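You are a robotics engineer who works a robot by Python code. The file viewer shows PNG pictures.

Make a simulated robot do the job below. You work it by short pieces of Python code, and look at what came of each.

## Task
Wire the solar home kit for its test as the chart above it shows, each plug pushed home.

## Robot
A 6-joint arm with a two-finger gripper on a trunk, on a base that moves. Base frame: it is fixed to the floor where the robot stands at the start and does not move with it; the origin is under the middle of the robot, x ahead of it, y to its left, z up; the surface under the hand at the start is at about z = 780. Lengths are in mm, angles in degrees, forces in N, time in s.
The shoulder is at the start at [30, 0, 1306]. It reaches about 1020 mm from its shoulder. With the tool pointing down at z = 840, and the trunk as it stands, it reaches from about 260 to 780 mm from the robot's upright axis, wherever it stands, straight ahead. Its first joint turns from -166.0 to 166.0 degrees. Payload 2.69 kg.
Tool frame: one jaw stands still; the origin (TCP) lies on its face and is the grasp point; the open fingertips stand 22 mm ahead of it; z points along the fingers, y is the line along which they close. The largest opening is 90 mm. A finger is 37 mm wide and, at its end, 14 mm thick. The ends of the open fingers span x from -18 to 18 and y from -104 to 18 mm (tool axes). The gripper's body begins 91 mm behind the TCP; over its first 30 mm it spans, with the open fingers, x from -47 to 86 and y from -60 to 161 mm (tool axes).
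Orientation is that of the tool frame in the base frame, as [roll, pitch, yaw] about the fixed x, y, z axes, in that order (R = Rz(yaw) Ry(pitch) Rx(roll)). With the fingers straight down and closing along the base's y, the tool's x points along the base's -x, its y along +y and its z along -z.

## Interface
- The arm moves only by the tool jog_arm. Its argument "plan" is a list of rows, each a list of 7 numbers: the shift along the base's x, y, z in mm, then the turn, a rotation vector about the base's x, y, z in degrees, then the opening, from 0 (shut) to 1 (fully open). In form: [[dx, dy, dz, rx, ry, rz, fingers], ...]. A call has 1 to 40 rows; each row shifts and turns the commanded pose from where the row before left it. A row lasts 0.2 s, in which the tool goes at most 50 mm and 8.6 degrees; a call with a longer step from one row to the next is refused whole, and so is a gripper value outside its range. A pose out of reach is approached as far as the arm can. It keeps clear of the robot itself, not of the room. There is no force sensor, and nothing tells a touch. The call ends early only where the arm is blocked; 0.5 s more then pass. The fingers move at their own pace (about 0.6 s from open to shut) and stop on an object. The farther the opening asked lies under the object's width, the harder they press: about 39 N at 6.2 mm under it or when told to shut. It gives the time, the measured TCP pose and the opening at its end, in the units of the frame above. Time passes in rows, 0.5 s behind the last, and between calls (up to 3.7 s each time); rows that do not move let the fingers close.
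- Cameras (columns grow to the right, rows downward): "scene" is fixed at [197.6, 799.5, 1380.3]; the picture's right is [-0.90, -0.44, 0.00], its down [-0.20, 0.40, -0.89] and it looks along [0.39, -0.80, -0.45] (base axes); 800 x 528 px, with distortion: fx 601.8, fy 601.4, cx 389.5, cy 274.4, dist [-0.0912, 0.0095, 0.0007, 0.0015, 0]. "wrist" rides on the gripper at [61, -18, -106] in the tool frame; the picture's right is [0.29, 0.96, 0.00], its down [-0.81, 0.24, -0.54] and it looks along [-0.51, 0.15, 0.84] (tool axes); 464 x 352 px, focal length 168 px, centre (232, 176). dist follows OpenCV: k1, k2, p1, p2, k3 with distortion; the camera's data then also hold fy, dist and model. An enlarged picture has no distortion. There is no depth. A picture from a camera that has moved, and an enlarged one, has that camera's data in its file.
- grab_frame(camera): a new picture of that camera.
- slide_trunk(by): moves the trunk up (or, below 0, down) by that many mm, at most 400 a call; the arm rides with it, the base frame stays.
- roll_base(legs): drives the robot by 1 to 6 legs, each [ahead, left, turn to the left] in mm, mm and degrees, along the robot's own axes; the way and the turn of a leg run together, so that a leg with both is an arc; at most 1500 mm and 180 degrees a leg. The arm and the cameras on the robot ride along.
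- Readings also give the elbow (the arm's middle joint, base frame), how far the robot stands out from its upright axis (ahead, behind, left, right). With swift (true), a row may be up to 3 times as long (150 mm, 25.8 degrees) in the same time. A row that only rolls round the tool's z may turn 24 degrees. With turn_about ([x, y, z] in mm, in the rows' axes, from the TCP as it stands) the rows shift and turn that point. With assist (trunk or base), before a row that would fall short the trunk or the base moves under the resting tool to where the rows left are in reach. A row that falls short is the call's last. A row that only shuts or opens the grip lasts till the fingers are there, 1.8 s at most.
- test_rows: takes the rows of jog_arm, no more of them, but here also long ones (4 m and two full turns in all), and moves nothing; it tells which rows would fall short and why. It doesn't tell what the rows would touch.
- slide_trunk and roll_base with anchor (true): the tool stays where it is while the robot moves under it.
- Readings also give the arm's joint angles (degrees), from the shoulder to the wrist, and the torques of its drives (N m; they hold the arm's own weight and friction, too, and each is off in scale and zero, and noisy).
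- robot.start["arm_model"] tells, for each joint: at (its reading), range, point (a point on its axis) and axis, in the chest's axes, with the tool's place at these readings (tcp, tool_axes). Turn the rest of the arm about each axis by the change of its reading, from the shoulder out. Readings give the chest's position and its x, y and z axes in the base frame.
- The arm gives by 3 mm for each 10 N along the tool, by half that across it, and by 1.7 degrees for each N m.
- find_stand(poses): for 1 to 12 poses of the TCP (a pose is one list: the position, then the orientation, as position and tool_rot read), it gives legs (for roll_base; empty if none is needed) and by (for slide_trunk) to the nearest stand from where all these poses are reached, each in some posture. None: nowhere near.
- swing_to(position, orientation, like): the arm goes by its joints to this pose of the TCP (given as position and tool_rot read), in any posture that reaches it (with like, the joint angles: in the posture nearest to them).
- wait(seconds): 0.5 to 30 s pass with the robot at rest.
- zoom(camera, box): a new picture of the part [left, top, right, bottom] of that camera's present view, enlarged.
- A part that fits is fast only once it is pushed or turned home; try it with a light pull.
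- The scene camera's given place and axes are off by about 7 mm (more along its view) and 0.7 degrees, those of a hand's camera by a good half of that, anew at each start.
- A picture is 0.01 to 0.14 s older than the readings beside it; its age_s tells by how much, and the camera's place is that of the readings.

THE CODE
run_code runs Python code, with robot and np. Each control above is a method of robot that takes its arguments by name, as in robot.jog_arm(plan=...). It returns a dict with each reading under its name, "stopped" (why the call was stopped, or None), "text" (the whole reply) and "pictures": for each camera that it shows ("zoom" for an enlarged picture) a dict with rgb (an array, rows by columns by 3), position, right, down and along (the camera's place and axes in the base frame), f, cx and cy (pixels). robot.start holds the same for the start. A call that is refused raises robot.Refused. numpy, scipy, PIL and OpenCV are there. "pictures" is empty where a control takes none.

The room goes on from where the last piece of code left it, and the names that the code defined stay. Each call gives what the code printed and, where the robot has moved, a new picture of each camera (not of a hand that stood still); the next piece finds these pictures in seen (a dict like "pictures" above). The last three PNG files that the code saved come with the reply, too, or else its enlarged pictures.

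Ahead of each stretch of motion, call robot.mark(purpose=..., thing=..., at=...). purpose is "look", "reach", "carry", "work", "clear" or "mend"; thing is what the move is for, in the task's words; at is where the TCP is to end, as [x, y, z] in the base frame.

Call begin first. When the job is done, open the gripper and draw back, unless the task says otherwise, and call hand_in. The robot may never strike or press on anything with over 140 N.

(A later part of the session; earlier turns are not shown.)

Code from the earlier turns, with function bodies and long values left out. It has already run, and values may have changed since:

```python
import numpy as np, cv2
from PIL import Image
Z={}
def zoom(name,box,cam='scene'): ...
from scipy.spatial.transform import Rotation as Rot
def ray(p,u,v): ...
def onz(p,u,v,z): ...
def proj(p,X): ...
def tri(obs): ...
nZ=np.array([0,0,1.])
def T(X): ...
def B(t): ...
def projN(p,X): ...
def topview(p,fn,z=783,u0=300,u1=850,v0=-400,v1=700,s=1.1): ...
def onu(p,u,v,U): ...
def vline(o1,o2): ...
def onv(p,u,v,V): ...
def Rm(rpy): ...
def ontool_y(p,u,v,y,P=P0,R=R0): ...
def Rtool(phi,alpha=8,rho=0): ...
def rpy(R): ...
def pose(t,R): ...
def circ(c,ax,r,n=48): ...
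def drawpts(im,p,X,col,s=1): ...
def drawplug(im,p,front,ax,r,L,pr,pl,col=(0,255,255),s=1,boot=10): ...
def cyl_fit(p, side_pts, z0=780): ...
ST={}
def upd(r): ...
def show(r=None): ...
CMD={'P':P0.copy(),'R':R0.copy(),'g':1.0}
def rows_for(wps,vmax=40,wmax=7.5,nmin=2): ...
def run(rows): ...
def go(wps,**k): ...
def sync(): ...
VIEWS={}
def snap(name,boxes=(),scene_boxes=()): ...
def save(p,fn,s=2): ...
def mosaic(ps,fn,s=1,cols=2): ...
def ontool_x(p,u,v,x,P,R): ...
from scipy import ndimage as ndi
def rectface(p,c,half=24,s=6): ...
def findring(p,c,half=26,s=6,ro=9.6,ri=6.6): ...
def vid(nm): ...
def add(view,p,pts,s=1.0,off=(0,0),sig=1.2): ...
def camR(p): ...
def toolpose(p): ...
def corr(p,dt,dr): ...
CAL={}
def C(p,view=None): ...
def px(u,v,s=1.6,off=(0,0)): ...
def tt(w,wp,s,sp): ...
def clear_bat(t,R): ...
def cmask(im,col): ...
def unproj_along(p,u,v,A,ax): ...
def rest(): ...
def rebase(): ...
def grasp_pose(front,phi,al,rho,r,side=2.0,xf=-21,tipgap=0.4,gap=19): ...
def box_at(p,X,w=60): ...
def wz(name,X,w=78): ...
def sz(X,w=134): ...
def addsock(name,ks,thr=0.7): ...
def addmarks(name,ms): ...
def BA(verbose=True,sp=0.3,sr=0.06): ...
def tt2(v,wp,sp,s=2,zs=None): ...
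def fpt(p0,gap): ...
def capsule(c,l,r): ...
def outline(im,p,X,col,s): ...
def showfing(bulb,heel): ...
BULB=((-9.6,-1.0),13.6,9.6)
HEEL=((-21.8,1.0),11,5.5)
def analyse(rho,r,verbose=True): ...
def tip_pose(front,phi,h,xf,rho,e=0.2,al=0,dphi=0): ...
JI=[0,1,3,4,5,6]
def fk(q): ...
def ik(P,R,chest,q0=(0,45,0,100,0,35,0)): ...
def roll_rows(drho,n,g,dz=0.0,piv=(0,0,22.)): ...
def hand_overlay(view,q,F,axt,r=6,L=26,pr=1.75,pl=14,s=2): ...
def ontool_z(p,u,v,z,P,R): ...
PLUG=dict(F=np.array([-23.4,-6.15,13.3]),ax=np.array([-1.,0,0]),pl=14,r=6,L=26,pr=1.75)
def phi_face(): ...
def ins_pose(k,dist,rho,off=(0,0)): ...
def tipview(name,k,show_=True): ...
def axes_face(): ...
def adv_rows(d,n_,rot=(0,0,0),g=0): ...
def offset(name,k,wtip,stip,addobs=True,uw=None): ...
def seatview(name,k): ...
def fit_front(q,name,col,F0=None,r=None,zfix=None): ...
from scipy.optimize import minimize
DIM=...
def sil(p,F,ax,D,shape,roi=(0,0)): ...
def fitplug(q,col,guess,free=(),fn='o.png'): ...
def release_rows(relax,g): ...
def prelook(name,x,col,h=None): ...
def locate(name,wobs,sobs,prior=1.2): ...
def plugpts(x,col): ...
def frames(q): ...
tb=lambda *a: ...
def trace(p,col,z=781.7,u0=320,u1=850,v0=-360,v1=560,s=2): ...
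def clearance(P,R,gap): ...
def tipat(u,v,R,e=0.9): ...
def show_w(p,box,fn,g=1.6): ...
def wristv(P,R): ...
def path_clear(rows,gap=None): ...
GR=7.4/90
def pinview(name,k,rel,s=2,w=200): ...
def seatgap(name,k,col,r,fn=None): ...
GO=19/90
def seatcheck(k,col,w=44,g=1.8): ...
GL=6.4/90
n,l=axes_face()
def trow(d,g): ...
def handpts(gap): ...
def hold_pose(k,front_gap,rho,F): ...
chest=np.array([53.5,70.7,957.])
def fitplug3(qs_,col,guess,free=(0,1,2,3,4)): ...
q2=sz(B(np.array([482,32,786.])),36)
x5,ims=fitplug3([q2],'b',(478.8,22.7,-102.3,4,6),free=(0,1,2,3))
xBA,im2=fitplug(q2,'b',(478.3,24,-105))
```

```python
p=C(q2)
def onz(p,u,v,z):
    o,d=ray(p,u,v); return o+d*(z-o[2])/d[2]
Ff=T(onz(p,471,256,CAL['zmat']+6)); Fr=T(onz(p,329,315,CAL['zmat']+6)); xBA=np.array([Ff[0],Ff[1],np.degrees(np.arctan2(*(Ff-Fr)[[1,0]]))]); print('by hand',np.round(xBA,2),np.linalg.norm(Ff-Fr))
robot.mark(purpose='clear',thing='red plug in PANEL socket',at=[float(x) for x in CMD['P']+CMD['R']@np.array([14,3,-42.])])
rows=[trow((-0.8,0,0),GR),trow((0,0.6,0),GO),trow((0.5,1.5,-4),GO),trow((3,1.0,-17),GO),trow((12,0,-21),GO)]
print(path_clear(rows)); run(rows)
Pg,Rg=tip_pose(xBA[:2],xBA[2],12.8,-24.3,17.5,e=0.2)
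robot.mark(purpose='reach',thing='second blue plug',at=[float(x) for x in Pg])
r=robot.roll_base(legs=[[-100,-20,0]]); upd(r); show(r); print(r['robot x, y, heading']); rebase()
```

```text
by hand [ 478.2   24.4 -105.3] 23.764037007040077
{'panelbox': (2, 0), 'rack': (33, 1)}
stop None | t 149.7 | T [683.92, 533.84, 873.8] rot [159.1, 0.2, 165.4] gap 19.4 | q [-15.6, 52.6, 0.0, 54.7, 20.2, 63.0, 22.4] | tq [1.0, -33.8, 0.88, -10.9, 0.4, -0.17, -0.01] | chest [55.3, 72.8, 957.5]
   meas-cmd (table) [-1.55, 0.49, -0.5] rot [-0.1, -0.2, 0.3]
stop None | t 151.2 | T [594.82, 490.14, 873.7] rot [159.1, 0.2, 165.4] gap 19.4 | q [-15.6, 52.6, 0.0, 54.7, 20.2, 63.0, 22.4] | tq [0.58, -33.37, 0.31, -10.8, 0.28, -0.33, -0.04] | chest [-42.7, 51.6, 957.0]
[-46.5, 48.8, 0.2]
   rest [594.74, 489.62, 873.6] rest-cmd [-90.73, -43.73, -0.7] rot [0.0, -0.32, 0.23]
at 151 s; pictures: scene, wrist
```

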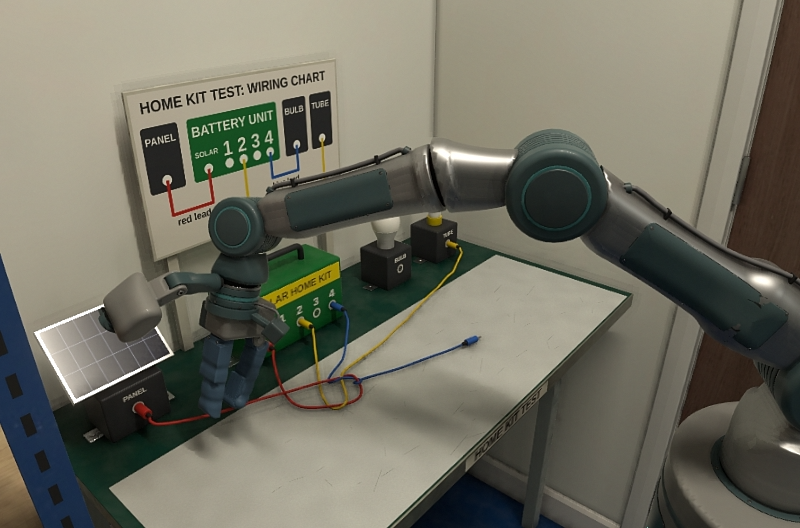

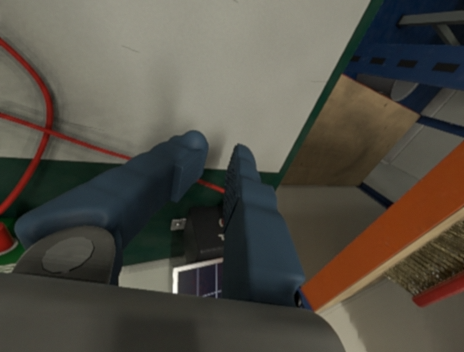

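```python
chest=np.array(ST['r']['chest position'],float)
xBA=np.array([477.9,23.4,-105.0])
Pg,Rg=tip_pose(xBA[:2],xBA[2],12.8,-24.3,17.5,e=0.2); Ppre=Pg+np.array([0,0,14.])
G=14.5/90
wps=[(B(np.array([535,270,872.])),Rtool(-52,0,17),G),(Pg+B(np.array([4,22,40.])),Rtool(-102,0,17.3),G),(Ppre,Rg,G)]
rows=rows_for(wps,vmax=40,wmax=7.5)
for w in rows: w[6]=G
def path_q(rows,q0):
    P=CMD['P'].copy(); R=CMD['R'].copy(); q=np.array(q0,float); out=[]
    for w in rows:
        P=P+np.array(w[:3]); R=Rot.from_rotvec(np.radians(w[3:6])).as_matrix()@R; x,e=ik(P,R,chest,q); q[JI]=x; out.append([int(v) for v in x])
    return out
print(len(rows),path_clear(rows)); qq=path_q(rows,ST['r']['joint angles']); print(qq[::2],qq[-1]); t=robot.test_rows(plan=rows)['text']; print(t[:200])
if t.startswith('every row') and min(abs(x[4]) for x in qq)>10:
    run(rows); snap('ba_p'); prelook('ba_p',xBA,'b')
```

```text
17 {}
[[-15, 51, 59, 20, 61, 23], [-13, 43, 74, 19, 51, 32], [-10, 36, 87, 17, 44, 43], [-7, 30, 97, 12, 38, 56], [-3, 26, 104, 8, 34, 70], [1, 22, 110, 3, 30, 84], [5, 21, 115, -3, 27, 98], [10, 20, 118, -10, 25, 114], [13, 23, 120, -14, 21, 119]] [13, 23, 120, -14, 21, 119]
every row is in reach
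stop None | t 155.2 | T [491.31, 45.67, 815.0] rot [162.7, -0.1, 60.5] gap 13.9 | q [12.2, 22.5, 0.0, 120.2, -13.9, 21.0, 119.5] | tq [0.65, -20.36, 0.79, -8.76, -0.39, -0.45, 0.01] | chest [-44.5, 50.4, 957.6]
   meas-cmd (table) [1.15, 0.4, 0.23] rot [0.15, 0.17, 0.0]
at 155 s; pictures: scene, wrist, m.png
```

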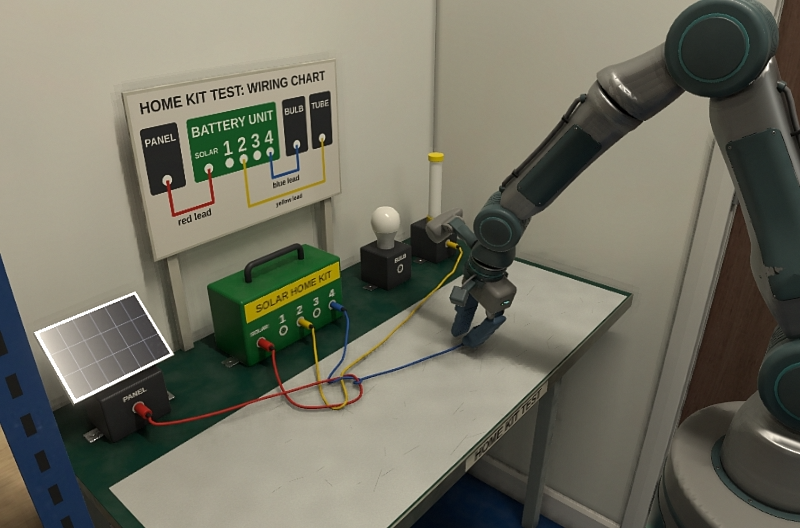

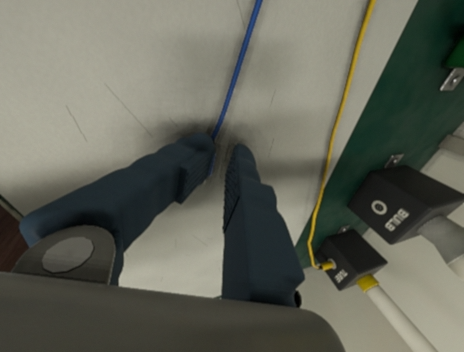

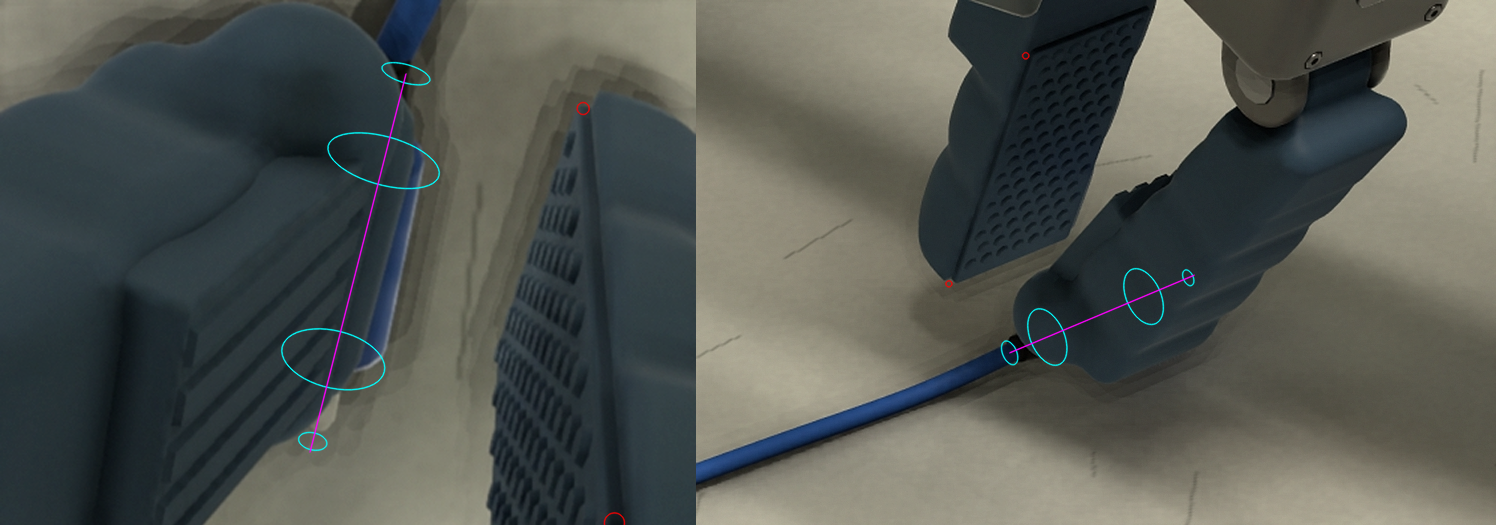

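```python
def plug5(x):
    a=np.radians(x[2]); t=np.radians(x[3]); return B(np.array([x[0],x[1],CAL['zmat']+x[4]])),B(np.array([np.cos(a)*np.cos(t),np.sin(a)*np.cos(t),-np.sin(t)]))
F5,ax5=plug5(x5)
Pt,Rt=locate('ba_p',[(F5+12.3*ax5,(323,418)),(F5-36*ax5,(392,55))],[(CAL['F']['fNB'],(950,283)),(CAL['F']['fNT'],(1028,53))])
P,R=toolpose(VIEWS['ba_p']); d=Pt-P
print('true',np.round(T(Pt),2),'true-cmd',np.round(T(Pt-CMD['P']),2),'plug in tool',np.round(Rt.T@(F5-Pt),2),np.round(Rt.T@ax5,3).tolist())
qw=VIEWS['ba_p_w']; im=cv2.resize(qw['rgb'],None,fx=3,fy=3,interpolation=cv2.INTER_CUBIC); im=np.clip(im*1.7,0,255).astype(np.uint8); im0=im.copy(); drawplug(im,C(qw),F5-d,ax5,6,26,1.7,14,s=3)
Image.fromarray(np.hstack([im[:,400:1100],im0[:,400:1100]])).save('m.png')
```

```text
shift [-0.14, -1.51, -0.14] res [ 0.2  0.9 -1.9  1.8  2.2 -1.3  1.5  0.1]
true [492.6  43.  814.7] true-cmd [ 2.5 -2.2 -0. ] plug in tool [-21.7 -17.2  25.1] [-0.994, 0.059, 0.095]
at 155 s; pictures: m.png
```

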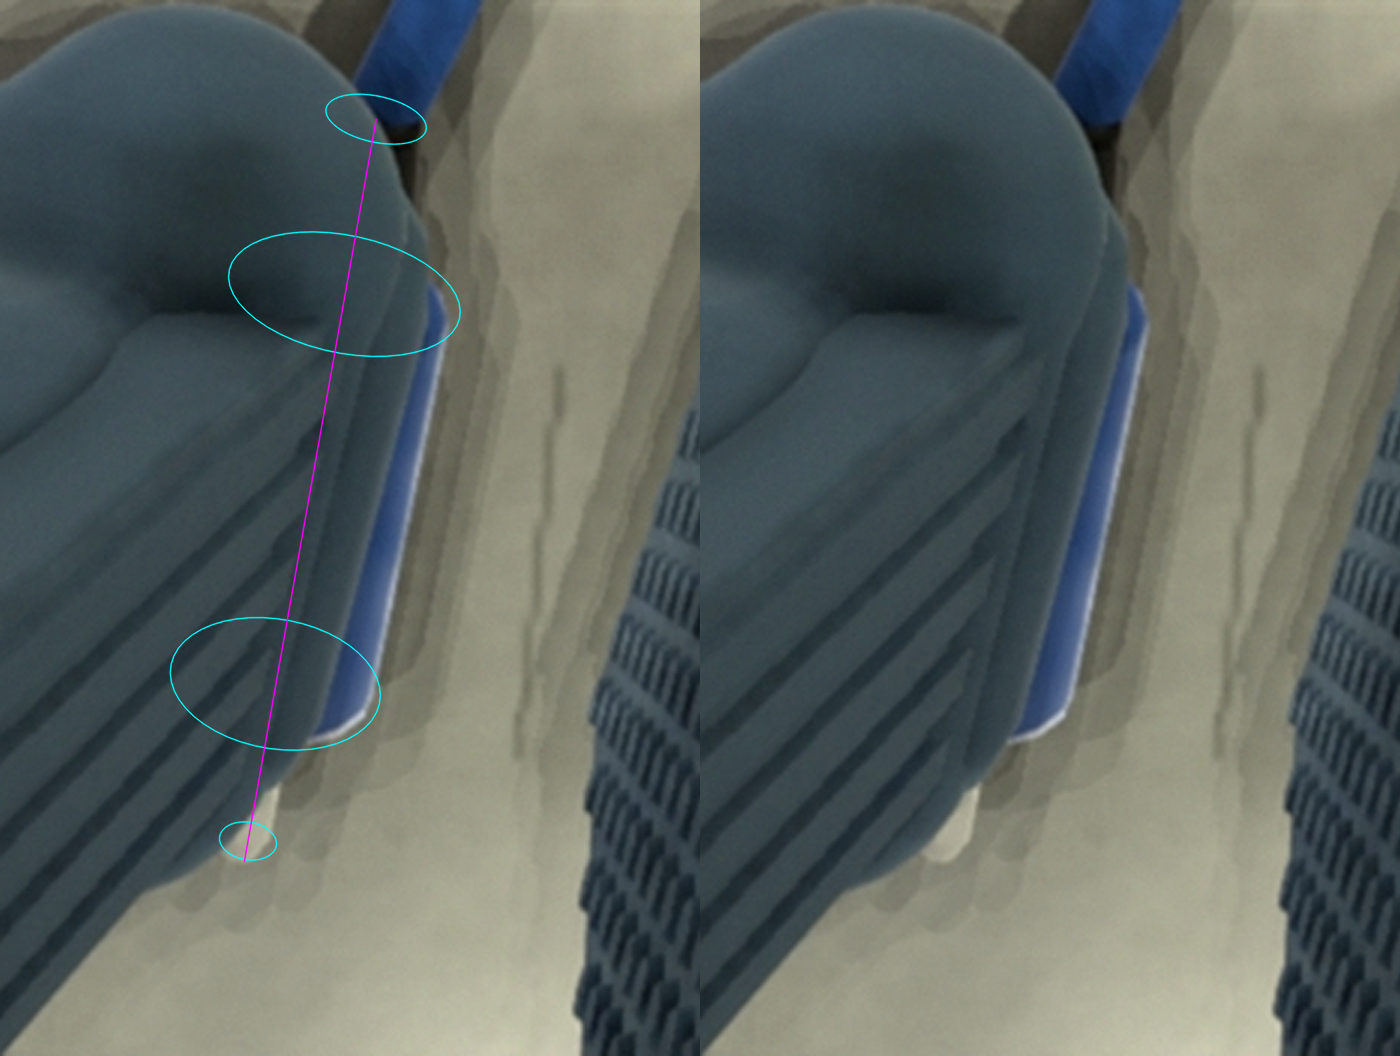

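```python
xBA=np.array([478.1,24.4,-100.3]); a=np.radians(xBA[2]); axb=B(np.array([np.cos(a),np.sin(a),0])); lf=np.cross(nZ,axb); Fb=B(np.array([xBA[0],xBA[1],CAL['zmat']+6.5]))
for h in (11,11.8,12.8):
    Pg,Rg=tip_pose(xBA[:2],xBA[2],h,-24.5,17.5,e=0.3); out=[]
    for dz in (10,7,4,2,0):
        X=Pg+np.array([0,0,dz])+capsule(fpt(BULB[0],13.9),BULB[1],BULB[2])@Rg.T-Fb; out.append(round(float(np.hypot(X@lf,X[:,2]).min()-6),1))
    print(h,'moving',out,'fixed',round(float(-(Rg.T@(Fb-Pg))[1]-6),1))
```

```text
11 moving [7.1, 5.4, 4.1, 3.5, 3.0] fixed 2.6
11.8 moving [6.5, 4.7, 3.4, 2.7, 2.2] fixed 3.4
12.8 moving [5.7, 3.9, 2.5, 1.7, 1.2] fixed 4.3
at 155 s; pictures: none, as the robot has not moved
```

```python
Pg,Rg=tip_pose(xBA[:2],xBA[2],11.6,-24.5,17.5,e=0.3); d=Pg-Pt; print(np.round(T(d),2))
dR=Rg@Rt.T; Rn=dR@CMD['R']
wps=[(CMD['P']+np.array([d[0]*0.9,d[1]*0.9,d[2]*0.4]),Rot.from_rotvec(Rot.from_matrix(dR).as_rotvec()*0.9).as_matrix()@CMD['R'],G),(CMD['P']+d,Rn,G)]
go(wps,vmax=7,wmax=4,nmin=4); snap('ba_g'); prelook('ba_g',xBA,'b')
```

```text
[ -5.2   4.6 -13.9]
stop None | t 157.4 | T [483.78, 50.02, 801.0] rot [162.2, -0.2, 65.2] gap 13.9 | q [12.1, 23.0, 0.0, 122.6, -12.4, 17.3, 113.9] | tq [0.55, -20.17, 0.87, -6.84, -0.31, -0.67, 0.02] | chest [-44.5, 50.4, 957.6]
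   meas-cmd (table) [-1.13, 0.16, 0.09] rot [0.22, -0.19, -0.09]
at 157 s; pictures: scene, wrist, m.png
```

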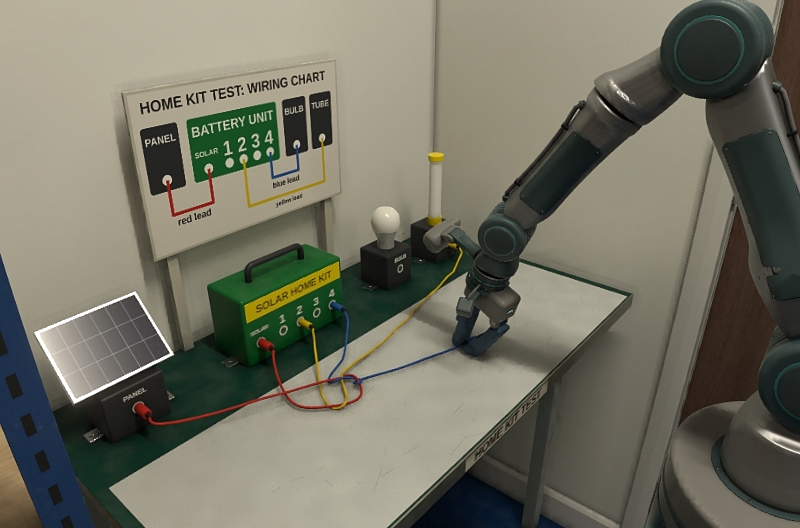

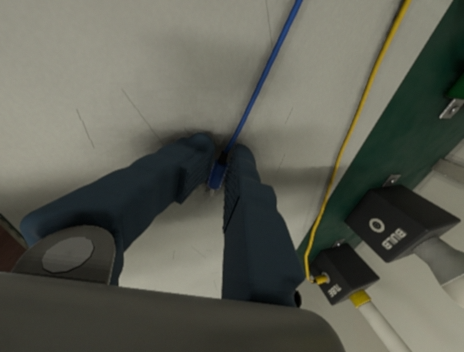

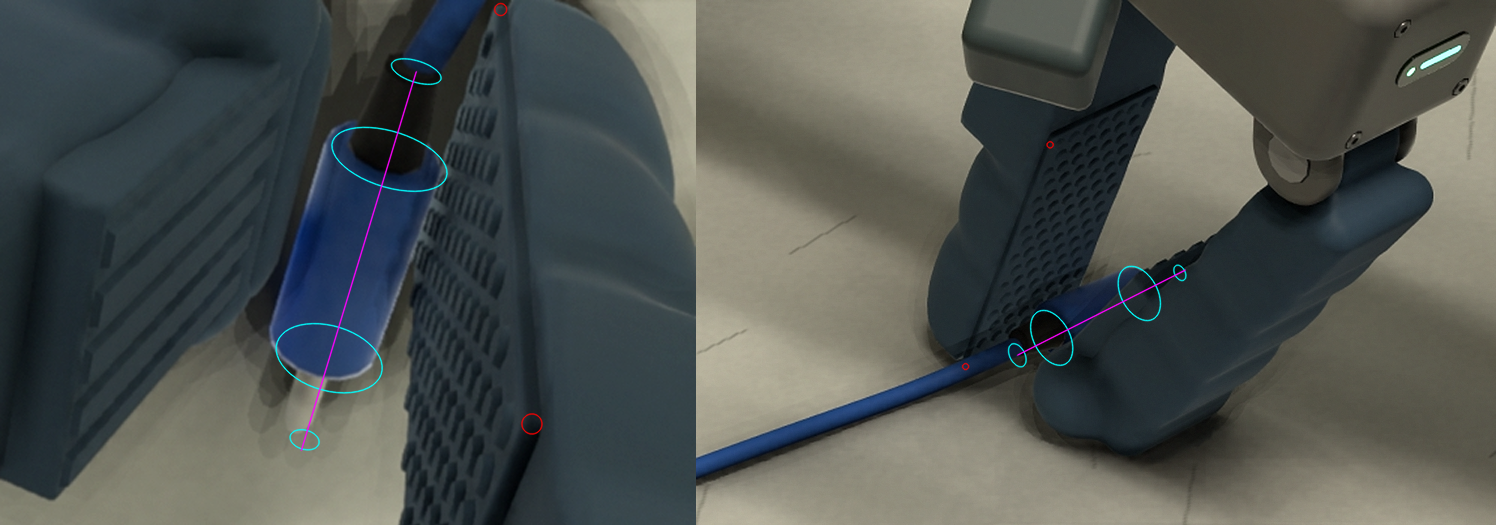

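```python
P,R=toolpose(VIEWS['ba_g'])
Pt,Rt=locate('ba_g',[(F5,(323,344)),(F5+12.3*ax5,(299,422))],[(CAL['F']['fNB'],(962,359)),(CAL['F']['fNT'],(1048,138))])
print('true',np.round(T(Pt),2),'true-cmd',np.round(T(Pt-CMD['P']),2),'true-goal',np.round(T(Pt-Pg),2),'plug in tool',np.round(Rt.T@(F5-Pt),2))
print(fit_front(VIEWS['ba_g_w'],'ba_g','b',F0=Rt.T@(F5-Pt),r=5.75))
qs=sz(B(np.array([482,48,785.])),44); Image.fromarray(np.clip(qs['rgb']*2.0,0,255).astype(np.uint8)).save('z.png')
q_=np.array(ST['r']['joint angles']); print(path_q(roll_rows(6.5,3,0.1),q_))
```

```text
shift [0.72, -0.6, 1.18] res [ 0.1  1.  -0.8  0.6  1.4 -0.1  0.4 -0.8]
true [485.5  49.7 801.6] true-cmd [ 0.6 -0.2  0.7] true-goal [-1.9  2.1  0.8] plug in tool [-26.2  -7.2  14.5]
(array([-25.6,  -7.2,  14.5]), 0.11)
[[12, 23, 124, -17, 15, 118], [12, 23, 125, -24, 12, 125], [12, 22, 127, -36, 9, 137]]
at 157 s; pictures: z.png
```

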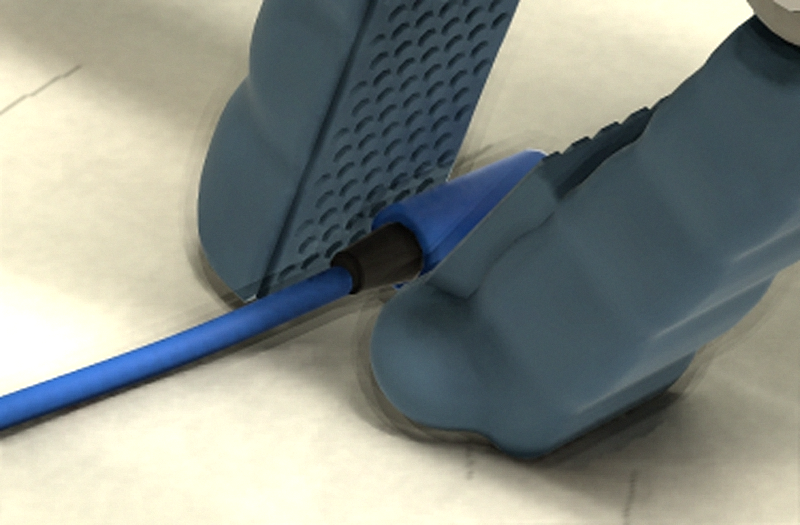

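```python
G10=10/90
r0=trow((-1.2,0,0),G10); r0[2]-=0.4
rows=[r0]+roll_rows(6.7,3,G10,dz=-2.3)+[[0,0,0,0,0,0,GL]]
run(rows); snap('ba_h')
PLUG.update(F=np.array([-24.3,-6.1,12.3]),r=6,pr=1.7,pl=14,L=26)
P,R=toolpose(VIEWS['ba_h']); q=wz('ba_h',P+R@np.array([-12,-6,12]),84); VIEWS['ba_h_w']=q
Ff=fit_front(q,'ba_h','b'); print(Ff)
im=hand_overlay('ba_h',q,Ff[0],PLUG['ax'],r=6,pr=1.7,pl=14,s=1.5)
qs=sz(B(np.array([482,48,785.])),44)
Image.fromarray(np.hstack([im[:525],np.clip(qs['rgb']*2.0,0,255).astype(np.uint8)[:525]])).save('m.png')
```

```text
stop None | t 158.8 | T [481.15, 49.03, 800.6] rot [155.8, 0.0, 65.3] gap 9.3 | q [11.5, 21.8, 0.0, 127.5, -37.7, 8.7, 139.3] | tq [0.48, -14.99, 0.97, -5.95, -0.17, -0.46, -0.05] | chest [-45.1, 50.3, 957.9]
   meas-cmd (table) [-1.19, -0.08, 3.31] rot [0.08, 0.14, 0.01]
(array([-24.1,  -6.1,  12.3]), 0.09)
at 159 s; pictures: scene, wrist, m.png
```

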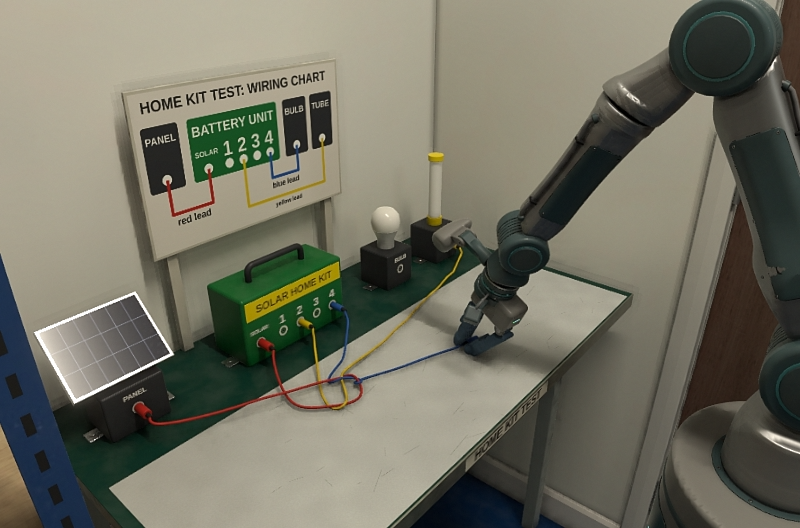

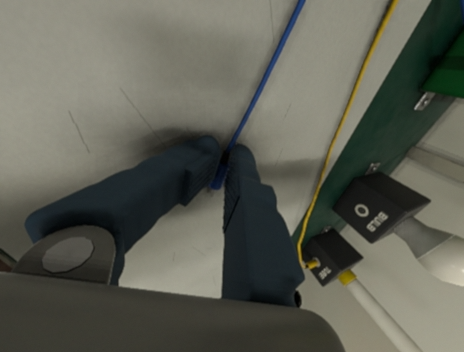

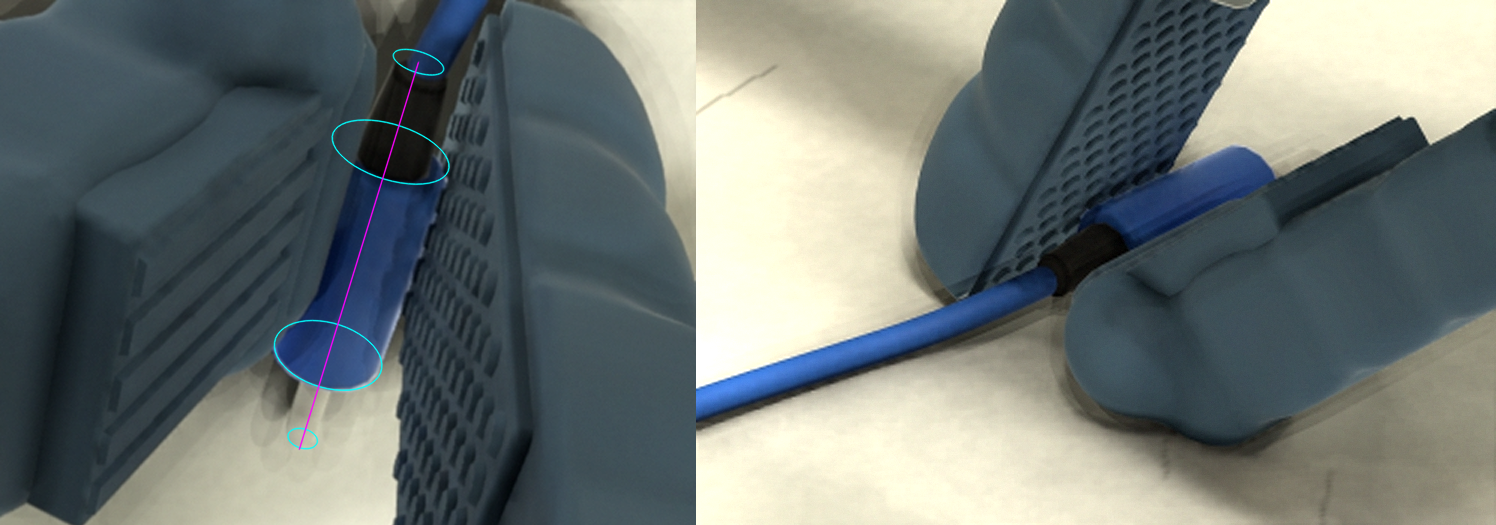

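```python
def on_toolx(p,u,v,x,P,R):
    o,d=ray(p,u,v); ot=R.T@(o-P); dt=R.T@d; return ot+dt*(x-ot[0])/dt[0]
pa=C(sz(B(np.array([715,140,905.])),110)); pb=C(sz(B(np.array([715,560,900.])),200))
for nm,p,pts in (('bb_i4',pa,[(322,203),(333,68),(375,221)]),('bb_i5',pa,[(297,228),(302,92)]),('rb_i3',pb,[(457,150),(466,85)])):
    P,R=toolpose(VIEWS[nm]); print(nm,[np.round(on_toolx(p,u,v,-47,P,R),1).tolist() for u,v in pts],[np.round(on_toolx(p,u,v,-43,P,R),1).tolist() for u,v in pts[:1]])
# bulb outline check
qb=sz(B(np.array([762,-56,905.])),70); im=qb['rgb'].copy(); p=C(qb); cb=B(np.array([762,-56,920.])); al=cb-p['position']; al/=np.linalg.norm(al); drawpts(im,p,circ(cb,al,30),(255,0,0))
qw=wz('ba_h',cb,140); im2=cv2.resize(qw['rgb'],None,fx=1.5,fy=1.5); p=C(qw); al=cb-p['position']; al/=np.linalg.norm(al); drawpts(im2,p,circ(cb,al,30),(255,0,0),1.5)
Image.fromarray(np.hstack([im[:525],im2[:525]])).save('m.png')
```

```text
bb_i4 [[-47.0, 11.7, -87.5], [-47.0, 13.4, -123.2], [-47.0, -8.3, -80.3]] [[-43.0, 15.8, -89.2]]
bb_i5 [[-47.0, 11.0, -87.5], [-47.0, 10.8, -123.6]] [[-43.0, 14.8, -89.6]]
rb_i3 [[-47.0, 13.0, -89.5], [-47.0, 13.4, -115.5]] [[-43.0, 15.4, -91.2]]
at 159 s; pictures: m.png
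```

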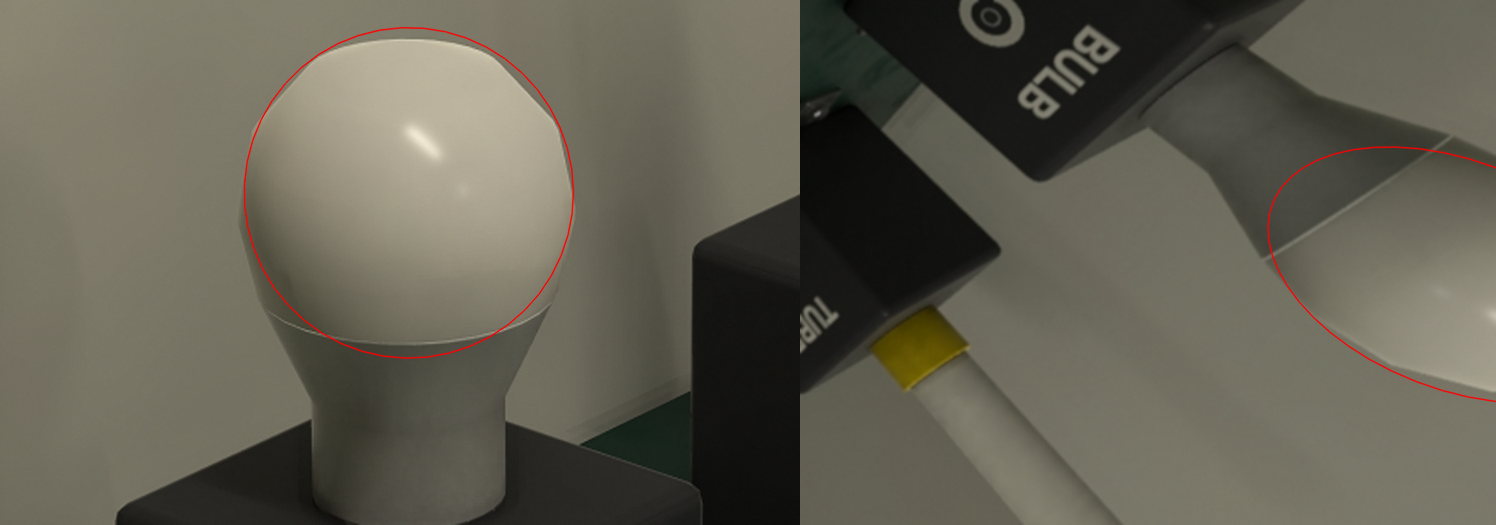

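```python
BLK=np.array([(x,y,z) for x in (-47,-35,-24) for y in np.linspace(-36,15,8) for z in np.linspace(-88,-126,6)],float)
PLUG['F']=np.array([-24.1,-6.1,12.3])
Pi,Ri=ins_pose('B',8,24); print(np.round(T(Pi),1),clearance(Pi,Ri,9))
robot.mark(purpose='carry',thing='blue plug to BULB',at=[float(x) for x in Pi])
P0=CMD['P'].copy(); R0=CMD['R'].copy()
wps=[(P0+np.array([0,0,13.]),R0,GL),(B(np.array([497,42,826.])),Rtool(-94,0,21.5),GL),(B(np.array([545,5,836.])),Rtool(-68,0,20),GL)]
rows=rows_for(wps,vmax=14,wmax=5); qq=path_q(rows,ST['r']['joint angles']); print(len(rows),path_clear(rows),qq); t=robot.test_rows(plan=rows)['text']; print(t[:200])
if t.startswith('every row'):
    run(rows); snap('ba_c1')
    P,R=toolpose(VIEWS['ba_c1']); q=wz('ba_c1',P+R@np.array([-12,-6,12]),84); VIEWS['ba_c1_w']=q; Ff=fit_front(q,'ba_c1','b'); print(Ff)
    im=hand_overlay('ba_c1',q,Ff[0],PLUG['ax'],r=6,pr=1.7,pl=14,s=1.5); qs=sz(B(np.array([580,250,790.])),170)
    Image.fromarray(np.hstack([im[:525],np.clip(qs['rgb']*1.2,0,255).astype(np.uint8)[:525]])).save('m.png')
    Z['ba_c1_s']=sz(P+R@np.array([-10,-6,12]),44); Image.fromarray(np.clip(Z['ba_c1_s']['rgb']*1.8,0,255).astype(np.uint8)).save('z.png')
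```

```text
[676.6 -55.1 833.5] {'bulbbox': 23, 'bulb': 13}
10 {} [[12, 22, 127, -36, 9, 137], [12, 21, 127, -29, 10, 130], [14, 21, 124, -12, 13, 108], [15, 21, 121, -2, 16, 93], [17, 22, 120, 6, 18, 80], [18, 23, 117, 12, 20, 69], [20, 24, 115, 16, 22, 59], [21, 25, 113, 19, 25, 50], [22, 26, 111, 21, 27, 44], [23, 27, 110, 22, 28, 42]]
every row is in reach
stop None | t 161.1 | T [544.93, 4.9, 836.5] rot [160.0, -0.1, 97.6] gap 9.3 | q [22.6, 26.0, 0.0, 110.1, 22.0, 28.0, 41.6] | tq [1.74, -22.15, 0.8, -8.36, 0.1, -0.39, -0.04] | chest [-44.8, 51.2, 957.4]
   meas-cmd (table) [-0.07, -0.1, 0.5] rot [0.09, 0.04, 0.1]
(array([-24.1,  -6.1,  12.3]), 0.12)
at 161 s; pictures: scene, wrist, m.png, z.png
```

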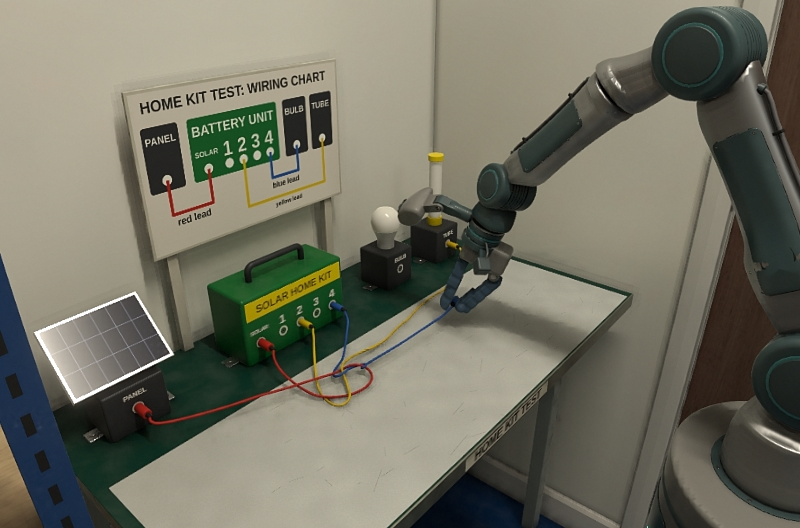

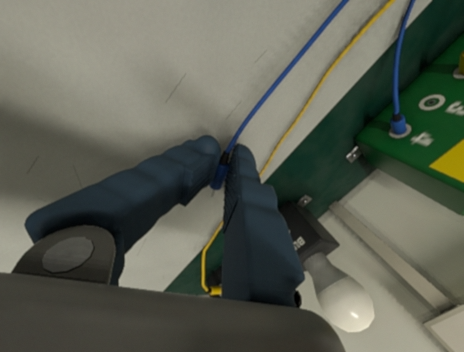

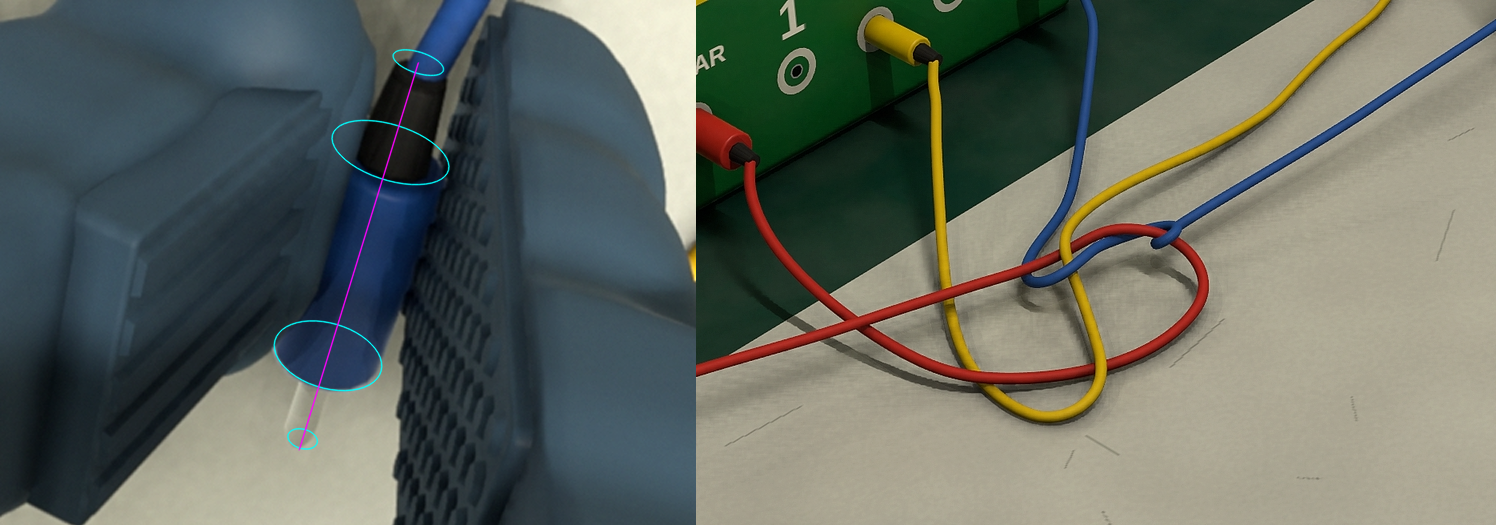

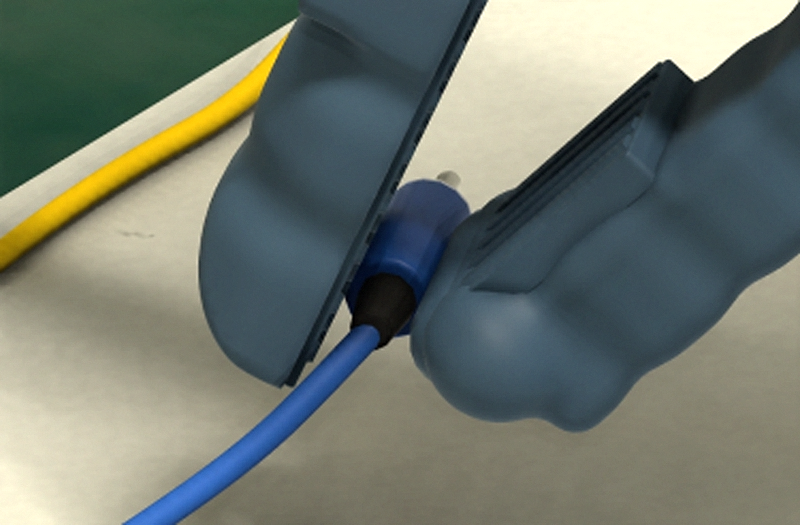

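```python
P,R=toolpose(VIEWS['ba_c1']); pw=C(VIEWS['ba_c1_w']); ps=dict(C(Z['ba_c1_s']))
Xf=P+R@CAL['F']['fNB']; print('fNB pred',proj(ps,Xf)); o,d=ray(ps,289,386); ps['position']=ps['position']+(Xf-o)-d*((Xf-o)@d)
pts={}
for nm,w,s in (('tip',(300,436),(449,181)),('boot',(424,68),(368,331)),('front',(329,355),(435,214))):
    X,r2=tri([(pw,*px(*w,1.5)),(ps,*s)]); pts[nm]=R.T@(X-P); print(nm,np.round(pts[nm],2),np.round(r2,2))
a=pts['tip']-pts['boot']; print(np.linalg.norm(a),np.round(a/np.linalg.norm(a),3).tolist())
im=np.clip(Z['ba_c1_s']['rgb']*1.8,0,255).astype(np.uint8); drawplug(im,ps,P+R@np.array([-24.1,-6.1,12.3]),-R[:,0],6,26,1.7,14); Image.fromarray(im).save('z.png')
S1=seen['scene']; topview(C(S1),'top.png',z=795,u0=420,u1=850,v0=-300,v1=600,s=1.5)
```

```text
fNB pred [285.6 391.9]
tip [-36.6  -6.5  12.9] [0.2 0.2]
boot [12.6 -5.6  9.6] [0.1 0.1]
front [-22.4  -6.5  10. ] [0.3 0.3]
49.30047226100932 [-0.998, -0.02, 0.066]
at 161 s; pictures: z.png, top.png
```

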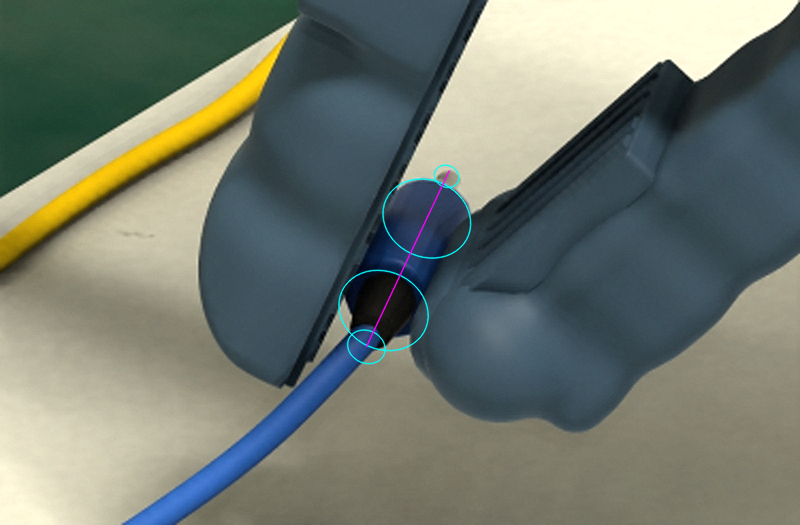

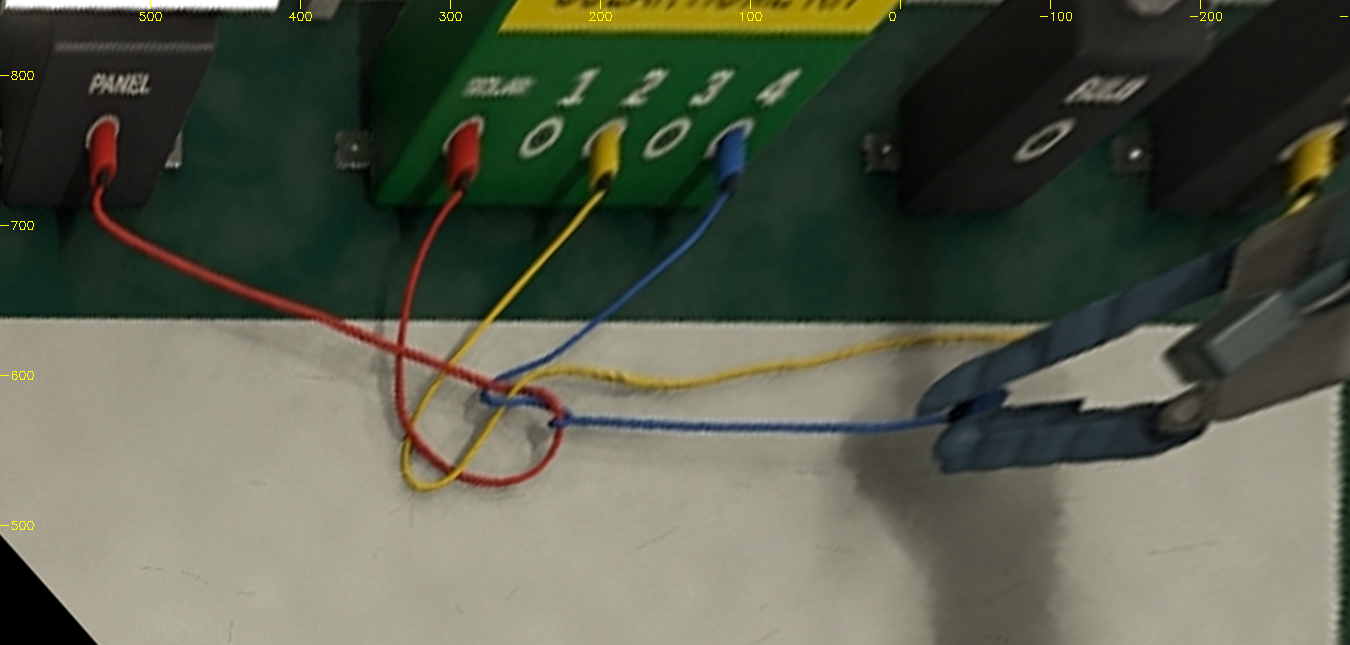

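```python
a=np.array([-0.998,-0.012,0.06]); PLUG['ax']=a/np.linalg.norm(a); PLUG['F']=np.array([-24.1,-6.2,12.0])
Pi,Ri=ins_pose('B',8,24); print(np.round(T(Pi),1),clearance(Pi,Ri,9))
wps=[(B(np.array([595,-25,838.])),Rtool(-35,1.5,22),GL),(Pi-34*n+B(np.array([0,5,3.])),Rot.from_rotvec(np.radians([0,0,-6])).as_matrix()@Ri,GL)]
rows=rows_for(wps,vmax=12,wmax=6); print(len(rows),path_clear(rows)); t=robot.test_rows(plan=rows)['text']; print(t[:200])
if t.startswith('every row'):
    run(rows); snap('ba_c2')
    P,R=toolpose(VIEWS['ba_c2']); q=wz('ba_c2',P+R@np.array([-12,-6,12]),84); VIEWS['ba_c2_w']=q; Ff=fit_front(q,'ba_c2','b'); print(Ff)
    im=hand_overlay('ba_c2',q,PLUG['F'],PLUG['ax'],r=6,pr=1.7,pl=14,s=1.5); qs=sz(B(np.array([610,230,795.])),170)
    Image.fromarray(np.hstack([im[:525],np.clip(qs['rgb']*1.2,0,255).astype(np.uint8)[:525]])).save('m.png')
    topview(C(robot.grab_frame(camera='scene')['pictures']['scene']),'top.png',z=800,u0=420,u1=850,v0=-300,v1=600,s=1.5)
```

```text
[675.9 -54.6 831.8] {'bulbbox': 24, 'bulb': 19}
13 {}
every row is in reach
stop None | t 164.2 | T [642.68, -49.56, 833.8] rot [155.6, 3.4, 158.5] gap 9.3 | q [30.9, 47.3, 0.0, 72.1, 27.4, 64.1, -23.2] | tq [1.54, -30.89, 0.35, -9.22, 0.38, 0.0, -0.17] | chest [-43.6, 49.0, 956.8]
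   meas-cmd (table) [0.79, -0.21, -1.03] rot [0.38, -0.03, 0.19]
(array([-23.9,  -6.2,  12. ]), 0.1)
at 164 s; pictures: scene, wrist, m.png, top.png
```

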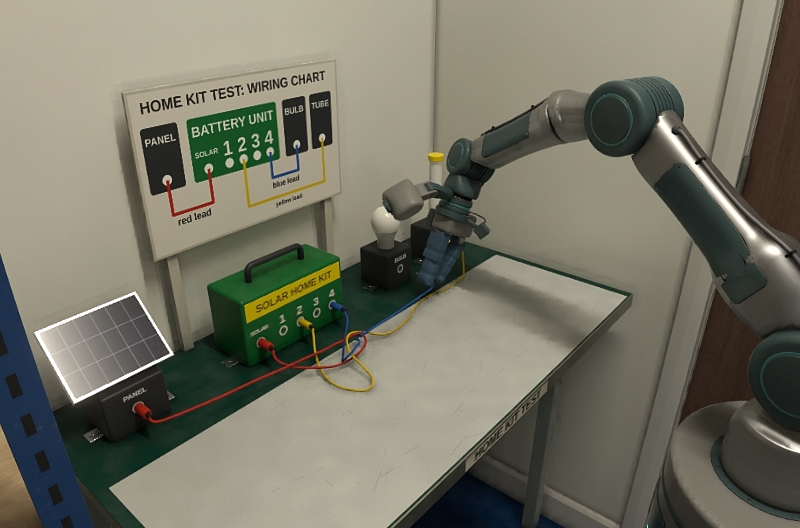

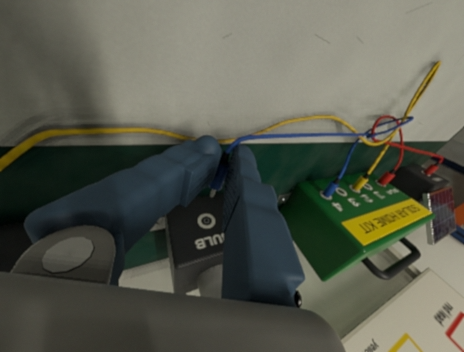

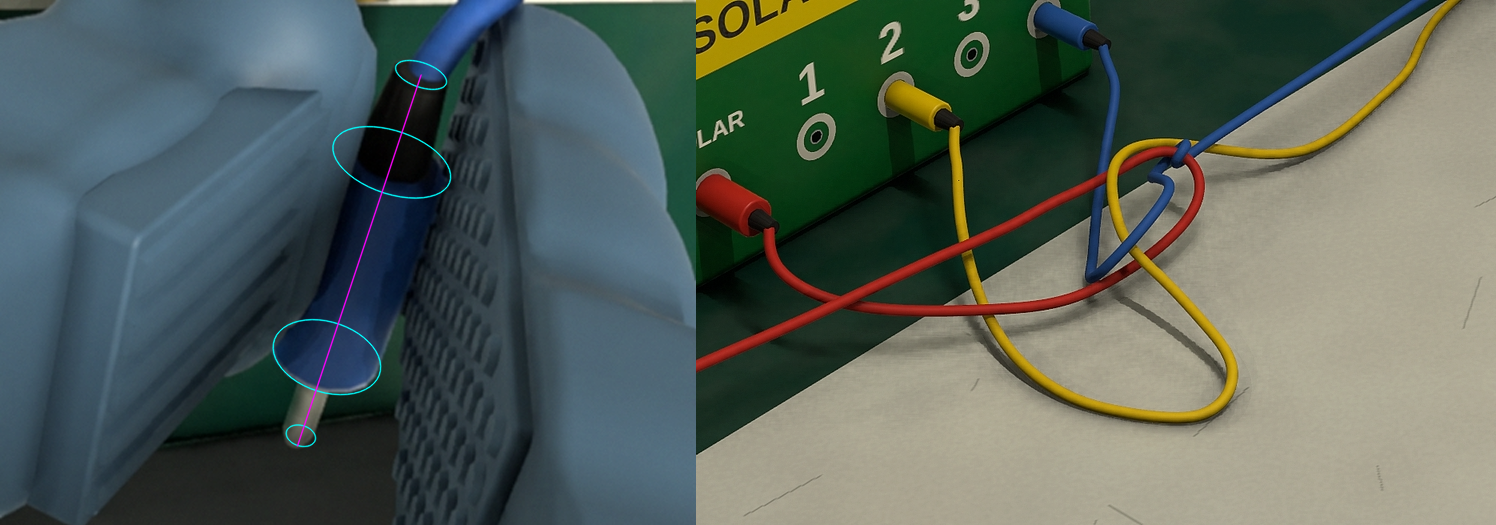

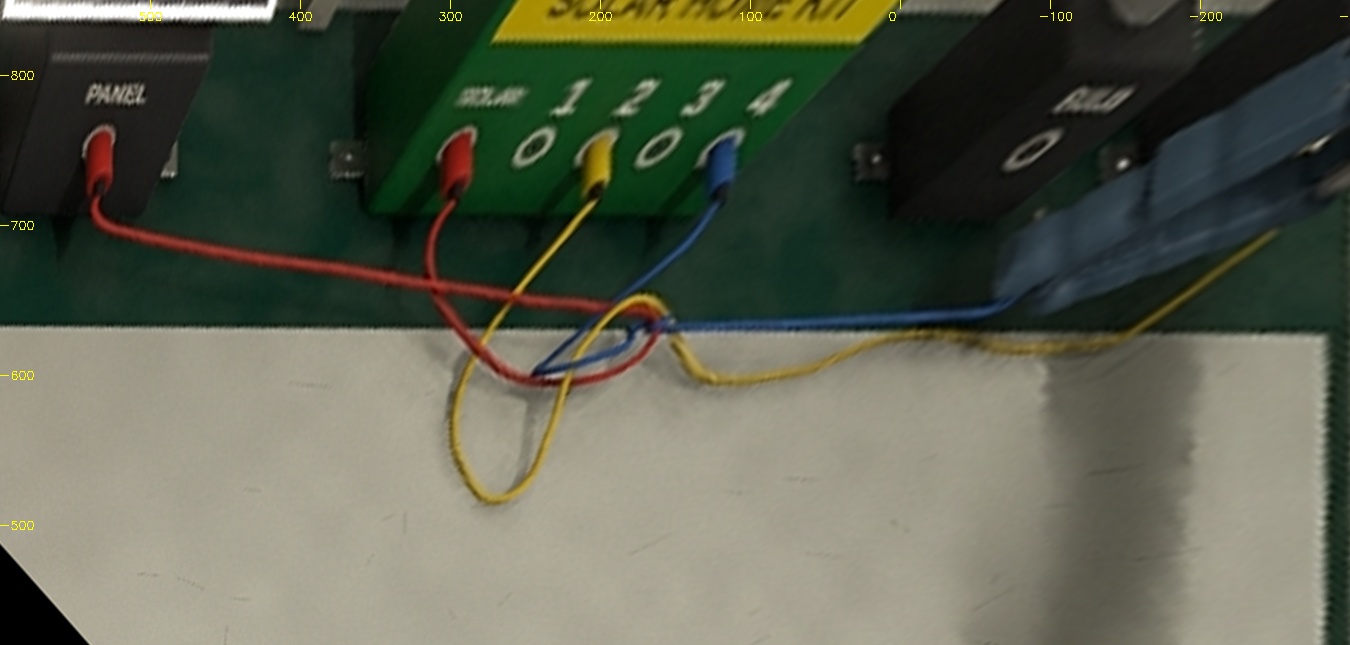

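```python
wps=[(Pi-12*n,Ri,GL),(Pi-B(np.array([0.5,0,-0.5])),Ri,GL)]
rows=rows_for(wps,vmax=10,wmax=4); print(len(rows),path_clear(rows))
run(rows); snap('ba_i1'); tipview('ba_i1','B')
qs=sz(B(np.array([725,-80,900.])),130); Image.fromarray(np.clip(qs['rgb']*1.3,0,255).astype(np.uint8)).save('z.png')
```

```text
6 {'bulb': (19, 5), 'bulbbox': (24, 5)}
stop None | t 166.0 | T [675.37, -54.54, 831.5] rot [155.8, 3.3, 164.4] gap 9.3 | q [30.3, 54.5, 0.0, 58.3, 25.4, 72.2, -24.6] | tq [2.2, -33.69, 0.93, -9.91, 0.3, 0.02, -0.11] | chest [-43.4, 48.9, 956.8]
   meas-cmd (table) [-0.02, 0.05, -0.83] rot [0.18, 0.12, 0.08]
pred wrist tip [365.  218.6] scene tip [1125.3  279.3]
at 166 s; pictures: scene, wrist, m.png, z.png
```

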